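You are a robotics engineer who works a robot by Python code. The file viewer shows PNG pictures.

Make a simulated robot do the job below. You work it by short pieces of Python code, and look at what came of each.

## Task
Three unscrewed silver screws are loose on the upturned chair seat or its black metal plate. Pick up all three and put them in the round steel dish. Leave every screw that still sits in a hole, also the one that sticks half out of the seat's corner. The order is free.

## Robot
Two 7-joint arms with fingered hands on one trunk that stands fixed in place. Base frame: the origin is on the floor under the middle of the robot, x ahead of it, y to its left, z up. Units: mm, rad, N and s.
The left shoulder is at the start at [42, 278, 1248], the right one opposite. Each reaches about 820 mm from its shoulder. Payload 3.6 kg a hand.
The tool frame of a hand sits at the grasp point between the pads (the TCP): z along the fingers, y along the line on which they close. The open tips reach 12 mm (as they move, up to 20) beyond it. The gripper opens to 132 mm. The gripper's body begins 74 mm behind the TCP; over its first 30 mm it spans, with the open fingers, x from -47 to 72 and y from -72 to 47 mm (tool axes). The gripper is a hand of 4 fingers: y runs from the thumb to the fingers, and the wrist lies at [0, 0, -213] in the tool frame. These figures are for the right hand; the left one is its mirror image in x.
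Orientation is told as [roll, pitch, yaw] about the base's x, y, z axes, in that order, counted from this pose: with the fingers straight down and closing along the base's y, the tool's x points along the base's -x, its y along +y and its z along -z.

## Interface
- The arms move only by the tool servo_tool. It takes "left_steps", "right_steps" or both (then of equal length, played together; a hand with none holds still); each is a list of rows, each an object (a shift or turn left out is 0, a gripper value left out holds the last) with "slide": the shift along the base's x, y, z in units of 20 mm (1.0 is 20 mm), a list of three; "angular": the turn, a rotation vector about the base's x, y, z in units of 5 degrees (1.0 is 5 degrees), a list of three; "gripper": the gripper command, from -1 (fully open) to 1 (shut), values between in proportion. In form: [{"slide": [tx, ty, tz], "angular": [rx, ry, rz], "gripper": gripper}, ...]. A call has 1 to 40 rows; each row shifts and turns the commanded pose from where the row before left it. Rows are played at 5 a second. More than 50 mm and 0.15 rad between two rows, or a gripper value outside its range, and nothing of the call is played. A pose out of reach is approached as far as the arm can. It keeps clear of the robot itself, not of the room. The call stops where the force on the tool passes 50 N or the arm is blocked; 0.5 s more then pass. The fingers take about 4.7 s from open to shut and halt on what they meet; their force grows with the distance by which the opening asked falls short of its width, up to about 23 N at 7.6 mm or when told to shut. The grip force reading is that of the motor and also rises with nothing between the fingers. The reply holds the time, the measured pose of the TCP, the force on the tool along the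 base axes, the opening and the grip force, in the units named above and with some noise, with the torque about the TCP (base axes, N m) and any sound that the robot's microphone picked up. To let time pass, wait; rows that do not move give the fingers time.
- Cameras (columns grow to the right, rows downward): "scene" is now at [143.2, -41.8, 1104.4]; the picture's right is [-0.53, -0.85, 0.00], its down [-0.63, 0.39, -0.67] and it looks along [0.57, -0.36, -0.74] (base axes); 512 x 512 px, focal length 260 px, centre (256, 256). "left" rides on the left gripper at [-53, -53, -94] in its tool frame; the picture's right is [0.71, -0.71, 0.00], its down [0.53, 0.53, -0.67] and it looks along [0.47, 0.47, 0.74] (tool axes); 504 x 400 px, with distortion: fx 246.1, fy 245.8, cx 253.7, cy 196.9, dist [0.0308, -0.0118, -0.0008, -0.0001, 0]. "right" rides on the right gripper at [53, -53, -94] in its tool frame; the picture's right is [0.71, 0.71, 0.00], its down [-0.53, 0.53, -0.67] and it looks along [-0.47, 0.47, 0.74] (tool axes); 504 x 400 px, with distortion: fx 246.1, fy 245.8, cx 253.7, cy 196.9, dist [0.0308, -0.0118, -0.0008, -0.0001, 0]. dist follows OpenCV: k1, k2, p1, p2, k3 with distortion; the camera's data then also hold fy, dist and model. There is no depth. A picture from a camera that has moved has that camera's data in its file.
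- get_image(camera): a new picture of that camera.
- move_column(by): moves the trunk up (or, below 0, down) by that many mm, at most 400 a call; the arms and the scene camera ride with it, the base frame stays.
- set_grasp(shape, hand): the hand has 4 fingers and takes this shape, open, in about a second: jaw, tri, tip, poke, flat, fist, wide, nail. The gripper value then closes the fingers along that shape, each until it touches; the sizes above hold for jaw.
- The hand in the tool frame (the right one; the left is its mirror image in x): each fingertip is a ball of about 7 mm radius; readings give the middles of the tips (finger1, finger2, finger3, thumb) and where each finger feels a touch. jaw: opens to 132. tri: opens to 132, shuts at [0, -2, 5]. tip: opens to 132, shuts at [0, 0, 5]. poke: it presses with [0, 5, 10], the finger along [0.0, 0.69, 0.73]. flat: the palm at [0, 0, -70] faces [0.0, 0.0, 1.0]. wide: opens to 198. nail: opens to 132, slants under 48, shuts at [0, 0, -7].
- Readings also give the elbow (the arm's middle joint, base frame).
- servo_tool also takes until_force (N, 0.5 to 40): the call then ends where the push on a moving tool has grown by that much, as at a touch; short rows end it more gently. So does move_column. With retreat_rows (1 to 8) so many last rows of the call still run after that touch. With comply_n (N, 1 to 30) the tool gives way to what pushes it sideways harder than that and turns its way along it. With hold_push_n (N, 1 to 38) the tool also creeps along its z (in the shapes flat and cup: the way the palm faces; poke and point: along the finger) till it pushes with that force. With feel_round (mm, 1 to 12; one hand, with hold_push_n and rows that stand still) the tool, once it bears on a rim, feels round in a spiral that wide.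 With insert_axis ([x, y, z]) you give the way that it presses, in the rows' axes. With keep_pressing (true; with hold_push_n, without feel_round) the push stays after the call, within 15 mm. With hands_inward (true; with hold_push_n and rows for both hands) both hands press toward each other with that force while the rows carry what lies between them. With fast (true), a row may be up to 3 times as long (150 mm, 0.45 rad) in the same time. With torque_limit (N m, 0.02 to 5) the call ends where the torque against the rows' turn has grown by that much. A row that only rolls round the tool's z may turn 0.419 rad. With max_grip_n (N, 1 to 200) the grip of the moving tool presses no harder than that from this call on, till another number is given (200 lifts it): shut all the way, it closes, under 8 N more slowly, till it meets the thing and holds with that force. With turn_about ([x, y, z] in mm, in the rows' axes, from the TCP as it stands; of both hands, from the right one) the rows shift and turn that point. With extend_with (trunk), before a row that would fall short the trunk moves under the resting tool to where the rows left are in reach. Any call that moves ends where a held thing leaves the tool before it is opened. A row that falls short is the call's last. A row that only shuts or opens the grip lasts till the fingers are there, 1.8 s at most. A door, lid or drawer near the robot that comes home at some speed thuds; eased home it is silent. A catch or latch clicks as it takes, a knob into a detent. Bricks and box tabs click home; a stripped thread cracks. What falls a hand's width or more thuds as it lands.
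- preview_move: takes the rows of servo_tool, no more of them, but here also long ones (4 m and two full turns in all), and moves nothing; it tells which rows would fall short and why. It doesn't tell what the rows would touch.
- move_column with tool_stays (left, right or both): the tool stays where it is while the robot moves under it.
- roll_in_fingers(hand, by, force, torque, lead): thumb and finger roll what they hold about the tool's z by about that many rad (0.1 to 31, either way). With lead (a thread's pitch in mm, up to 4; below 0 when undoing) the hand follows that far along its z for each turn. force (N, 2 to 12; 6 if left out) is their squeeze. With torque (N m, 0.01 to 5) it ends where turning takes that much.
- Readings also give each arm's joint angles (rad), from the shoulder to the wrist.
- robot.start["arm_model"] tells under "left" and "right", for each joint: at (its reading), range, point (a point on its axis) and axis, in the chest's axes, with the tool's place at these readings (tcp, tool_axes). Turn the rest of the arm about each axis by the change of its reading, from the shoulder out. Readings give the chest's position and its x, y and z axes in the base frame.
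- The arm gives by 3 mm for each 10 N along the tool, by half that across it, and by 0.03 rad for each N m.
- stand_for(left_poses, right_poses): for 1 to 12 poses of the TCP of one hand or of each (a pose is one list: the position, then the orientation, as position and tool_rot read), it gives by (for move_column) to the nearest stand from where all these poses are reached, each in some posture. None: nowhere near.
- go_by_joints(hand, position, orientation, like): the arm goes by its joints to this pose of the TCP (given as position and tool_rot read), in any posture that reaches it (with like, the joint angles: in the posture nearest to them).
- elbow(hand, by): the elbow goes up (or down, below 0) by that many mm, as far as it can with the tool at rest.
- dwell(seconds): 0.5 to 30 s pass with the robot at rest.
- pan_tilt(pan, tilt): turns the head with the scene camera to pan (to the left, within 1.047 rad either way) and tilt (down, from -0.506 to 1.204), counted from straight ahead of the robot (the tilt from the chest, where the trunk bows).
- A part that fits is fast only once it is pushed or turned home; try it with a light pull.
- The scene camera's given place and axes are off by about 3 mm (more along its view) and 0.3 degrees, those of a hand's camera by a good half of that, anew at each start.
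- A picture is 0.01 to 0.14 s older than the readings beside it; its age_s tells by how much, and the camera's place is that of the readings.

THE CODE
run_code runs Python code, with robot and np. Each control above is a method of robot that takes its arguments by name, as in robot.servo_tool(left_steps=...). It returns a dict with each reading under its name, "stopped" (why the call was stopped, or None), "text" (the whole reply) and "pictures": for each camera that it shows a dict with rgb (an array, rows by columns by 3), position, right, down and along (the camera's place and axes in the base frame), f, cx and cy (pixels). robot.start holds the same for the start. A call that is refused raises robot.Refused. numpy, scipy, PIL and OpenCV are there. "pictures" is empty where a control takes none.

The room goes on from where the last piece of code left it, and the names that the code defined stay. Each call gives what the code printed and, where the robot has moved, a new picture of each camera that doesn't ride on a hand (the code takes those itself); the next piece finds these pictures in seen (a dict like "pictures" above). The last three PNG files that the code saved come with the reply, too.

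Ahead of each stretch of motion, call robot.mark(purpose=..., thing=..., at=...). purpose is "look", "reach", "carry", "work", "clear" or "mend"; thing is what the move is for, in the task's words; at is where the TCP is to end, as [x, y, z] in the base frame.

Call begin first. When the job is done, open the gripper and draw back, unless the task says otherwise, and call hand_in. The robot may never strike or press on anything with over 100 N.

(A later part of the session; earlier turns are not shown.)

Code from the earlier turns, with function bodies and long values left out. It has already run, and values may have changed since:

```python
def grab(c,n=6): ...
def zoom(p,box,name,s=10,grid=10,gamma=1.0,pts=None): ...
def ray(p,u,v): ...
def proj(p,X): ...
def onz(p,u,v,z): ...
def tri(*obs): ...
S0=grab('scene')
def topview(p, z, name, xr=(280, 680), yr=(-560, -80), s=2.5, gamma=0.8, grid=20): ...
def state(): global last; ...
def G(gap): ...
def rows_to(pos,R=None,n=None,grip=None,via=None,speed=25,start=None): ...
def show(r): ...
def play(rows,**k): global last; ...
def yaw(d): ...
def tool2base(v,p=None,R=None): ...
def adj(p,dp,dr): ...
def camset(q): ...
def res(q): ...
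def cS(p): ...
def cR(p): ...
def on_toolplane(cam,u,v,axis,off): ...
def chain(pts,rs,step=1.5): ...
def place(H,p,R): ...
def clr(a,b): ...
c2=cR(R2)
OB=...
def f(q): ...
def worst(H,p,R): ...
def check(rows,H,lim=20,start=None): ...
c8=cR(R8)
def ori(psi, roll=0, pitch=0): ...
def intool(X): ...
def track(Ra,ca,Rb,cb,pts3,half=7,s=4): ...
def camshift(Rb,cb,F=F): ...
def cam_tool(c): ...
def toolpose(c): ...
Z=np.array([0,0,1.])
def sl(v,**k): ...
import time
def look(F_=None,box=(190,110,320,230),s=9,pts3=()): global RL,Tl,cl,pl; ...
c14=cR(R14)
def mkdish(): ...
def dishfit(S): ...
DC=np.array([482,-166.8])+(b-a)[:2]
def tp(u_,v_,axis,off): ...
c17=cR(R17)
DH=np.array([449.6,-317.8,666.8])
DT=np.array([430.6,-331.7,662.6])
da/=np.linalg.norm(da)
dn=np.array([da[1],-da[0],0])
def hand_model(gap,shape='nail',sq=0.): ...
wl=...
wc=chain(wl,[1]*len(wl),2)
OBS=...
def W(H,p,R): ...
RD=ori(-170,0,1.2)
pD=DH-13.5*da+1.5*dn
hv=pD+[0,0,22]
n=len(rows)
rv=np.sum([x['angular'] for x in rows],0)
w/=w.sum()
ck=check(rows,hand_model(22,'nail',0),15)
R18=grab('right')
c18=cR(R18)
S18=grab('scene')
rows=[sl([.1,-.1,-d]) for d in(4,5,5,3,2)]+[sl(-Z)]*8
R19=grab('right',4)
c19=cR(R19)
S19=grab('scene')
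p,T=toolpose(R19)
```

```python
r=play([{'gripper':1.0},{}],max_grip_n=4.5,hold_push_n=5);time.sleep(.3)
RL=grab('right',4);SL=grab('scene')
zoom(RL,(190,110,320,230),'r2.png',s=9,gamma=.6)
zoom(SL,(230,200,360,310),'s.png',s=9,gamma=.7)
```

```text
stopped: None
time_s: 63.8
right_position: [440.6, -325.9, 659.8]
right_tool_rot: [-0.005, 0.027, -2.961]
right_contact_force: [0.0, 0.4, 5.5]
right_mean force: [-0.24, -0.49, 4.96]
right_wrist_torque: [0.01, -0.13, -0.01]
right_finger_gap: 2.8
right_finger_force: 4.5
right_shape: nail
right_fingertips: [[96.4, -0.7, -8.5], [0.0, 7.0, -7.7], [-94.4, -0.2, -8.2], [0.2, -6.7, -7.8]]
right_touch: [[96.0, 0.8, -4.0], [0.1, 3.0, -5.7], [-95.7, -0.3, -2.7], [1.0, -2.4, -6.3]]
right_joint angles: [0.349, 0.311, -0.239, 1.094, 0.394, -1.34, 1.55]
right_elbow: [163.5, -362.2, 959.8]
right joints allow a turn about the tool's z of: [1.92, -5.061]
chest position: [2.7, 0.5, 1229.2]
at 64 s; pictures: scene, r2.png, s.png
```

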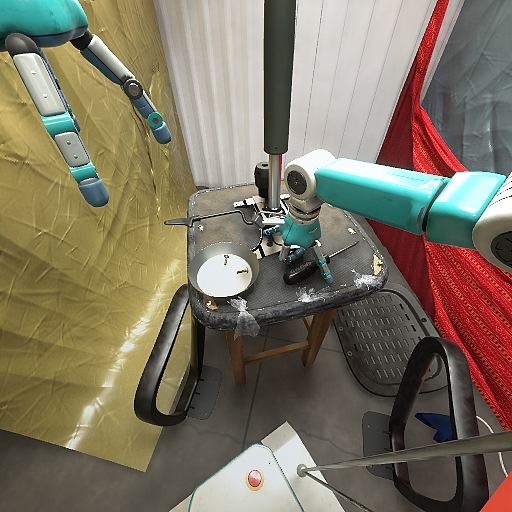

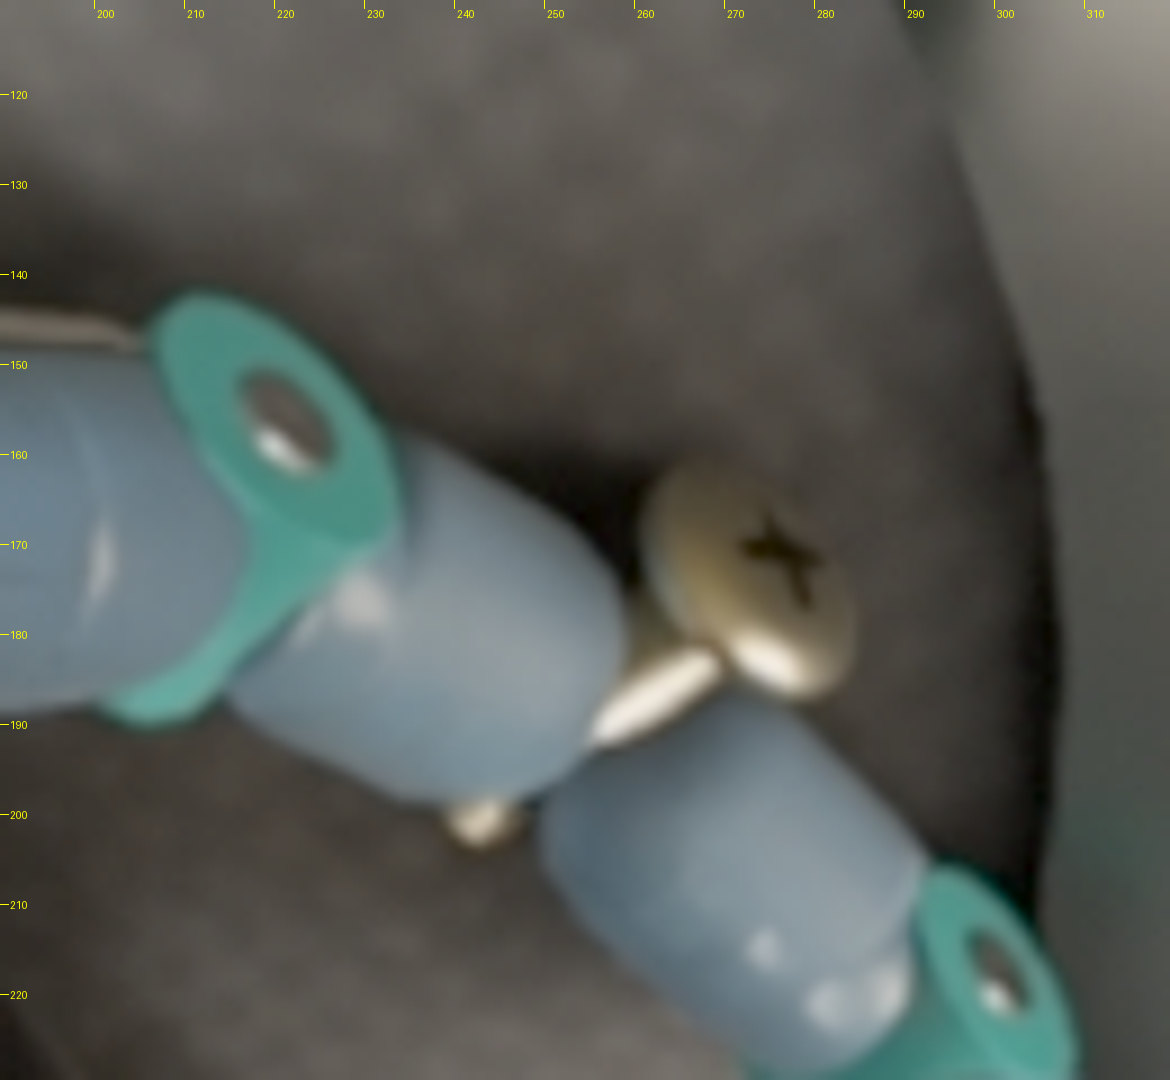

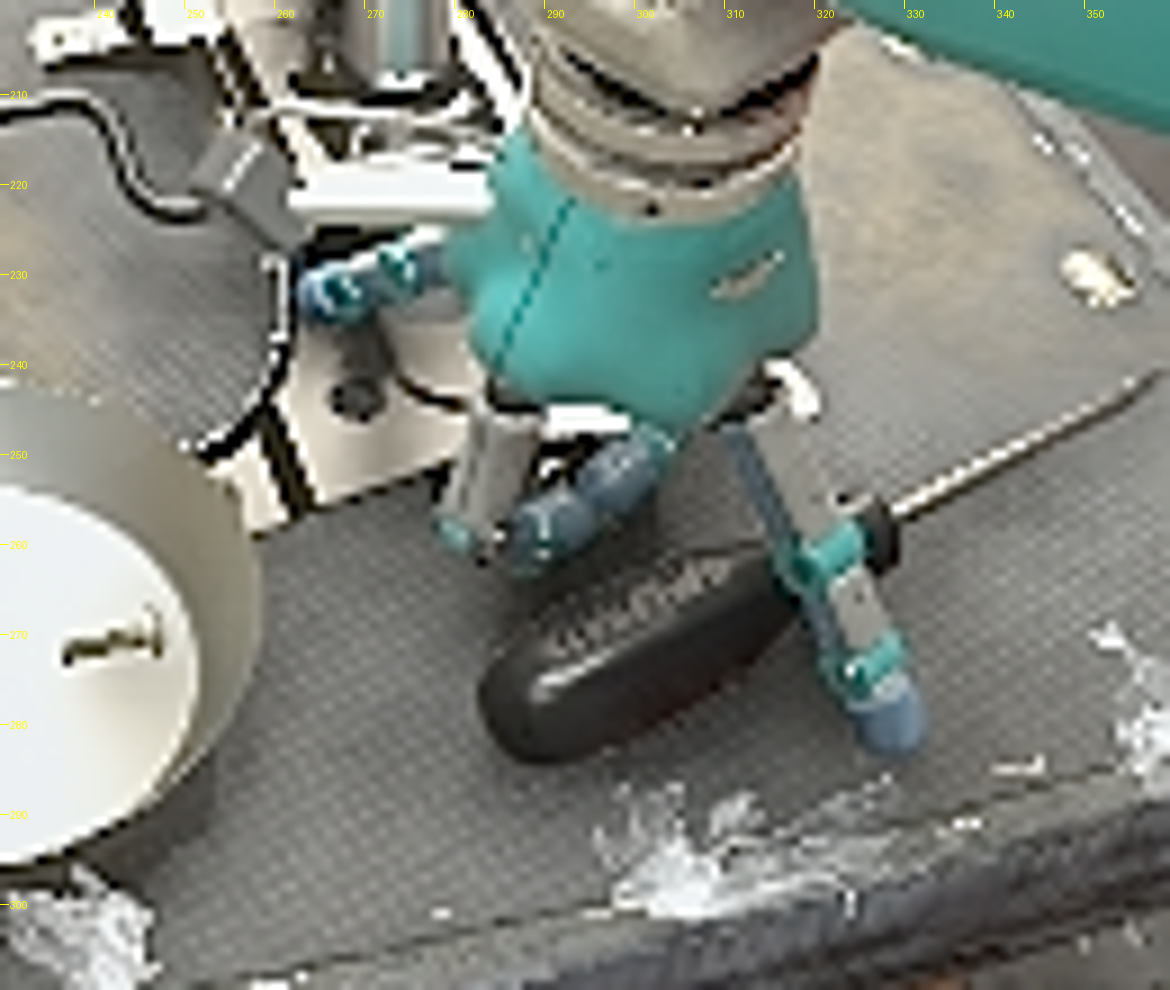

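```python
robot.mark(purpose="carry",thing="third silver screw to the steel dish",at=[438,-326,714])
r=play([sl([-.5,0,7]),sl([-.5,0,8]),sl([-.5,0,8]),sl([-.5,0,17]),sl([-.5,0,16])])
RL=grab('right',2);zoom(RL,(190,110,320,230),'r2.png',s=9,gamma=.6)
```

```text
stopped: None
time_s: 65.9
right_position: [437.3, -326.6, 713.0]
right_tool_rot: [0.0, 0.02, -2.963]
right_contact_force: [-0.1, -0.1, 0.3]
right_wrist_torque: [-0.02, 0.01, 0.02]
right_finger_gap: 2.7
right_finger_force: 4.4
right_shape: nail
right_fingertips: [[81.8, 0.5, 0.8], [-0.3, 6.4, -6.7], [-85.5, 0.4, -1.1], [0.3, -6.5, -6.8]]
right_touch: [-, [-0.4, 1.5, -4.9], -, [1.0, -1.9, -5.8]]
right_joint angles: [0.312, 0.346, -0.218, 1.333, 0.4, -1.539, 1.6]
right_elbow: [149.7, -372.4, 958.8]
right joints allow a turn about the tool's z of: [1.92, -5.061]
chest position: [3.2, 0.3, 1229.1]
at 66 s; pictures: scene, r2.png
```

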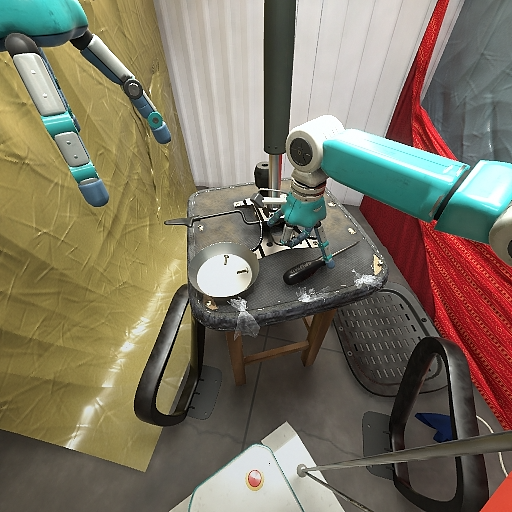

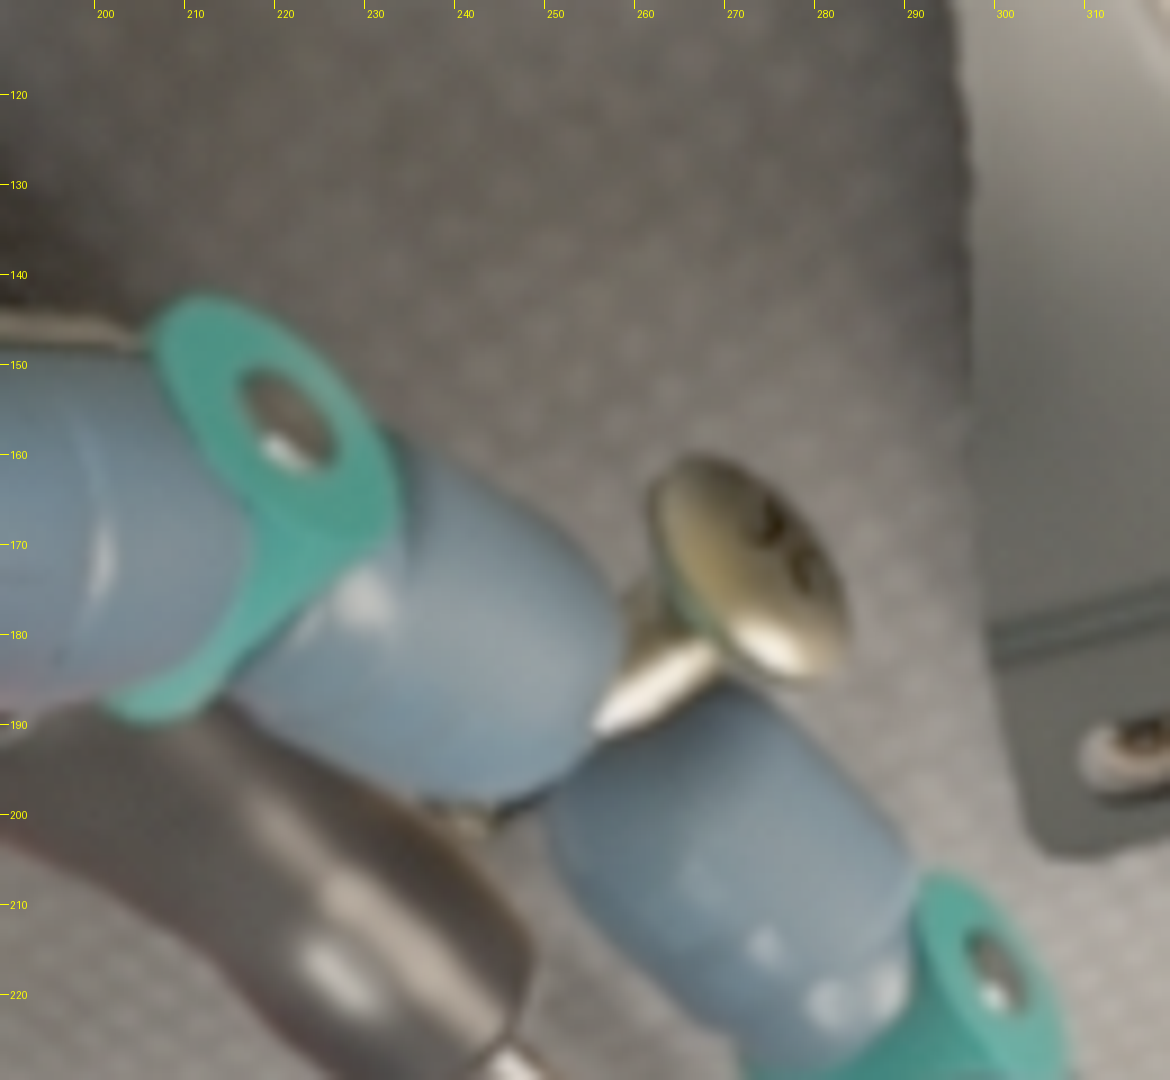

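```python
OB['E']=chain([onz(c17,256,131,668),onz(c17,282,104,664.5)],[7,3])
Rd=state()[1];dp=np.r_[DC+41*yaw(-170).apply([1,0,0])[:2],674];print(dp)
rows=rows_to(dp,None,n=11,via=[[437,-260,722],[dp[0],dp[1],725],[dp[0],dp[1],720],[dp[0],dp[1],705]])
ck=check(rows,hand_model(0,'nail',1.3));print(ck)
print({k:round(v,1) for k,v in worst(hand_model(18,'nail',0),dp,Rd).items() if v<20})
assert min(v[0] for v in ck.values())>4
robot.mark(purpose="carry",thing="third silver screw to the steel dish",at=dp.tolist())
r=play(rows)
RL=grab('right',2);zoom(RL,(0,0,504,400),'r.png',s=2,grid=50,gamma=.9)
```

```text
[ 437.985 -173.829  674.   ]
{('f2', 'dish'): (15.7, array([ 438., -174.,  674.])), ('f2', 'E'): (18.1, array([ 438., -174.,  674.])), ('th', 'dish'): (15.5, array([ 438., -174.,  674.])), ('f1', 'dish'): (13.7, array([ 438., -174.,  674.])), ('f1', 'C'): (19.1, array([ 438., -174.,  674.]))}
{('f2', 'dish'): 11.3, ('f2', 'E'): 13.7, ('th', 'dish'): 11.1, ('f1', 'dish'): 8.4}
stopped: None
time_s: 68.5
right_position: [438.0, -171.8, 673.7]
right_tool_rot: [-0.004, 0.02, -2.962]
right_contact_force: [0.8, -0.7, 0.4]
right_wrist_torque: [-0.01, -0.01, 0.0]
right_finger_gap: 2.5
right_finger_force: 4.9
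right_shape: nail
right_fingertips: [[81.8, 0.5, 0.8], [-0.3, 6.4, -6.7], [-85.5, 0.4, -1.1], [0.3, -6.5, -6.8]]
right_touch: [-, [0.2, 2.2, -5.2], -, [1.4, -1.9, -5.6]]
right_joint angles: [0.414, 0.077, -0.38, 1.108, 0.229, -1.419, 1.813]
right_elbow: [174.9, -283.4, 952.0]
right joints allow a turn about the tool's z of: [1.396, -5.411]
chest position: [3.2, 0.3, 1228.9]
at 69 s; pictures: scene, r.png
```

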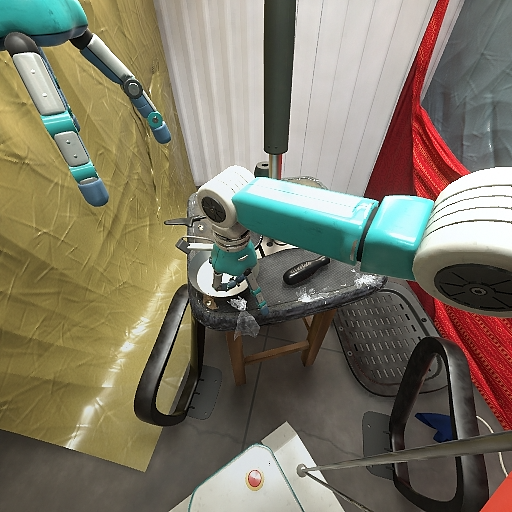

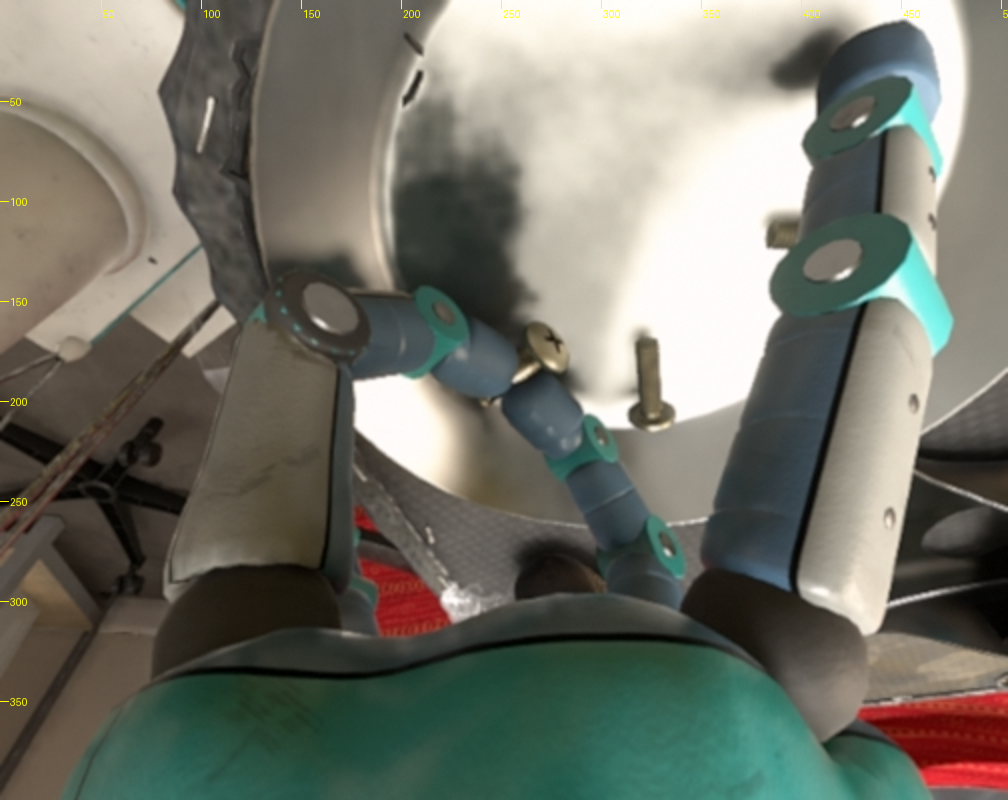

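```python
end=[350,-390,810]
mv=rows_to(end,None,n=18,via=[[438,-172,760],[438,-172,775],[420,-220,800]])
z=state()[0][2]
for x in mv:
    z+=20*x['slide'][2]
    if z>728:x['gripper']=-1.0
rows=[{'gripper':G(18)}]+mv
ck=check(rows,hand_model(18,'nail',0));print(ck)
pv=robot.preview_move(right_steps=rows)['text'];print(pv)
assert 'every row is in reach' in pv and min(v[0] for v in ck.values())>4
robot.mark(purpose="clear",thing="three silver screws in the steel dish",at=end)
r=play(rows);time.sleep(1.5)
SF=grab('scene');RF=grab('right',3)
zoom(SF,(160,165,400,330),'s.png',s=5,grid=20,gamma=.8)
zoom(S0,(160,165,400,330),'s0.png',s=5,grid=20,gamma=.8)
zoom(RF,(0,0,504,400),'r.png',s=2,grid=50,gamma=.8)
print(dishfit(S0),dishfit(SF))
```

```text
{('f2', 'dish'): (12.4, array([ 438., -172.,  674.])), ('f2', 'E'): (13.9, array([ 438., -172.,  674.])), ('th', 'dish'): (10.1, array([ 438., -172.,  674.])), ('f1', 'dish'): (7.8, array([ 438., -172.,  674.]))}
every row is in reach
right fingertips at the last pose, as now bent (base frame): [[430.0, -378.0, 811.0], [351.0, -399.0, 817.0], [265.0, -408.0, 810.0], [348.0, -386.0, 817.0]]
stopped: None
time_s: 73.2
right_position: [348.6, -391.8, 809.5]
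right_tool_rot: [-0.006, 0.023, -2.964]
right_contact_force: [0.4, -0.1, 0.2]
right_wrist_torque: [-0.03, -0.03, -0.03]
right_finger_gap: 131.6
right_finger_force: 0.0
right_shape: nail
right_fingertips: [[91.6, 0.0, -5.8], [-0.1, 71.7, 4.4], [-93.0, 0.5, -6.4], [0.1, -72.0, 5.8]]
right_joint angles: [0.051, 0.503, -0.01, 1.899, 0.538, -1.868, 1.583]
right_elbow: [63.1, -434.6, 954.1]
right joints allow a turn about the tool's z of: [2.269, -5.236]
chest position: [3.1, 0.2, 1228.9]
[ 484.063 -168.039   59.41 ] [ 481.344 -168.065   58.858]
at 73 s; pictures: scene, s.png, s0.png, r.png
```

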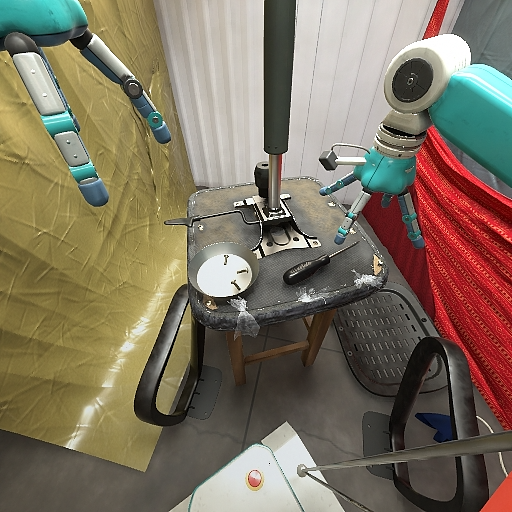

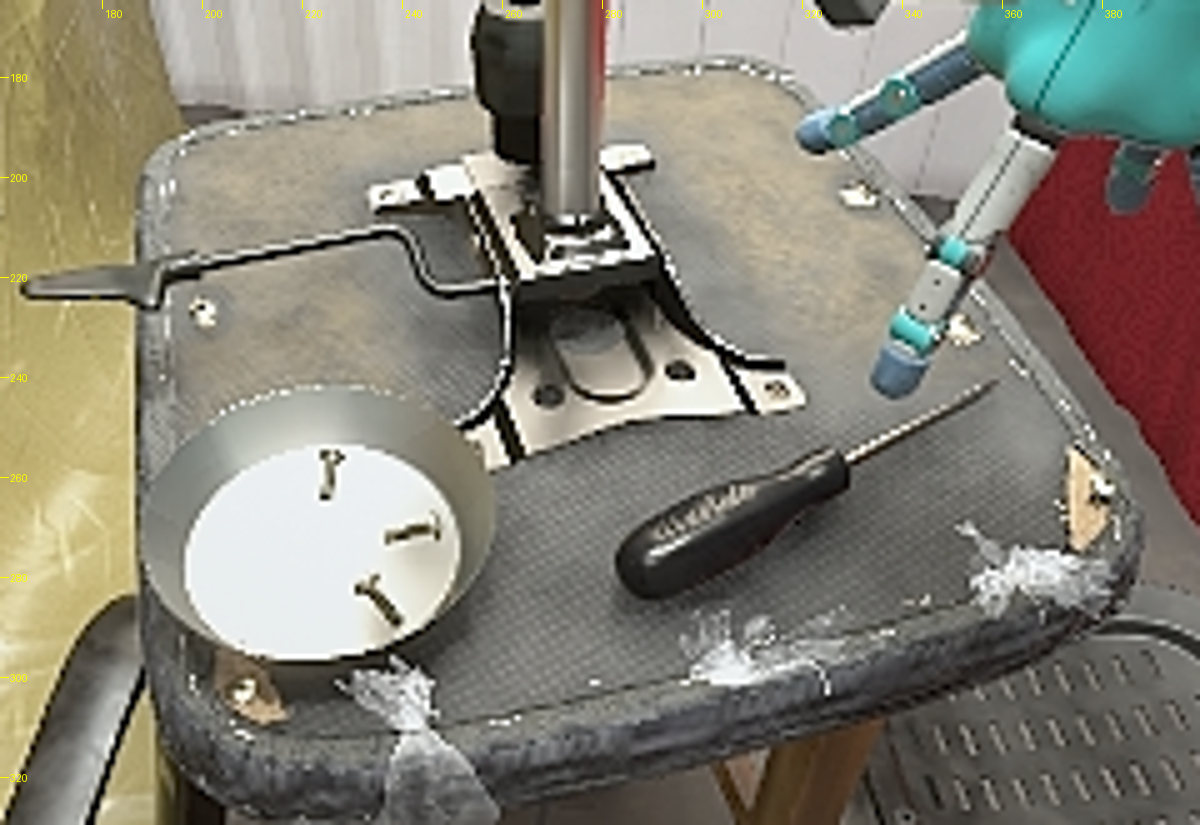

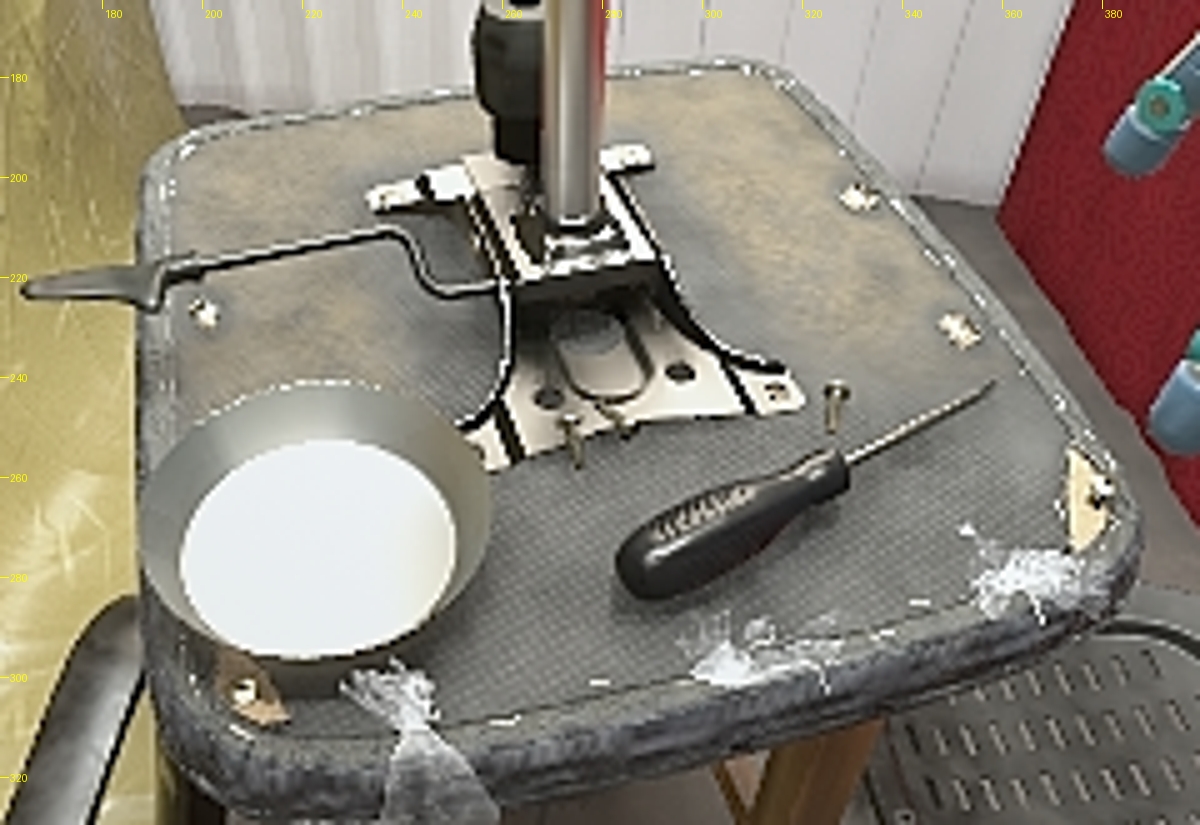

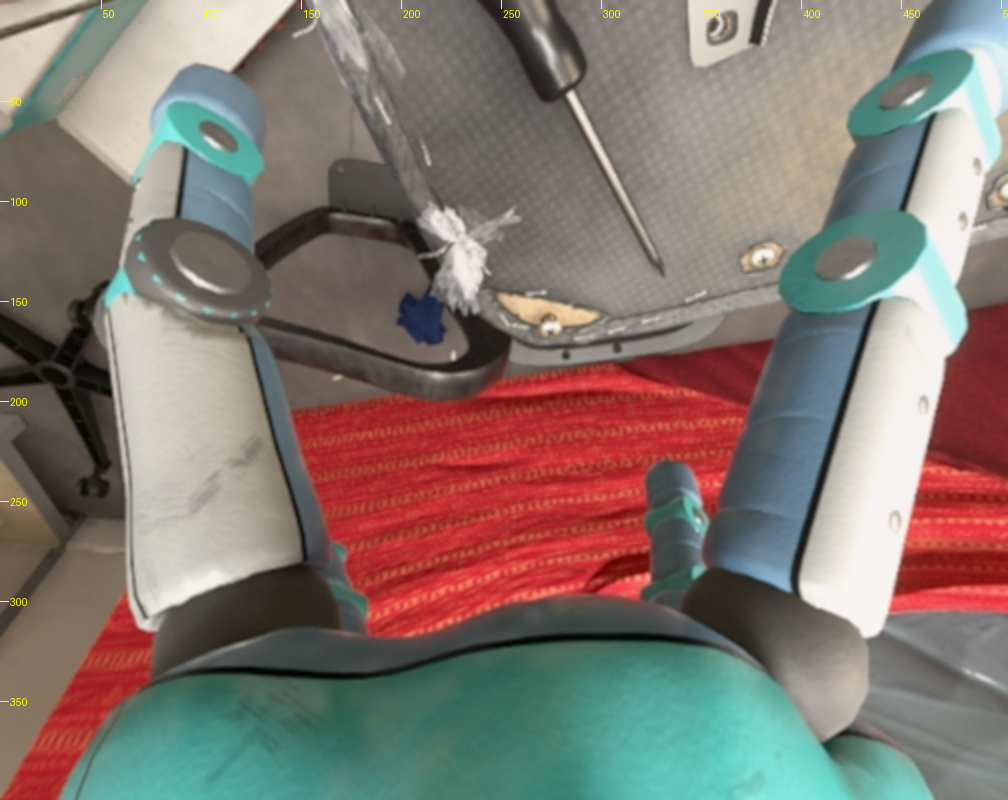

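Request:
hand_in()

```text
Handed in.
```

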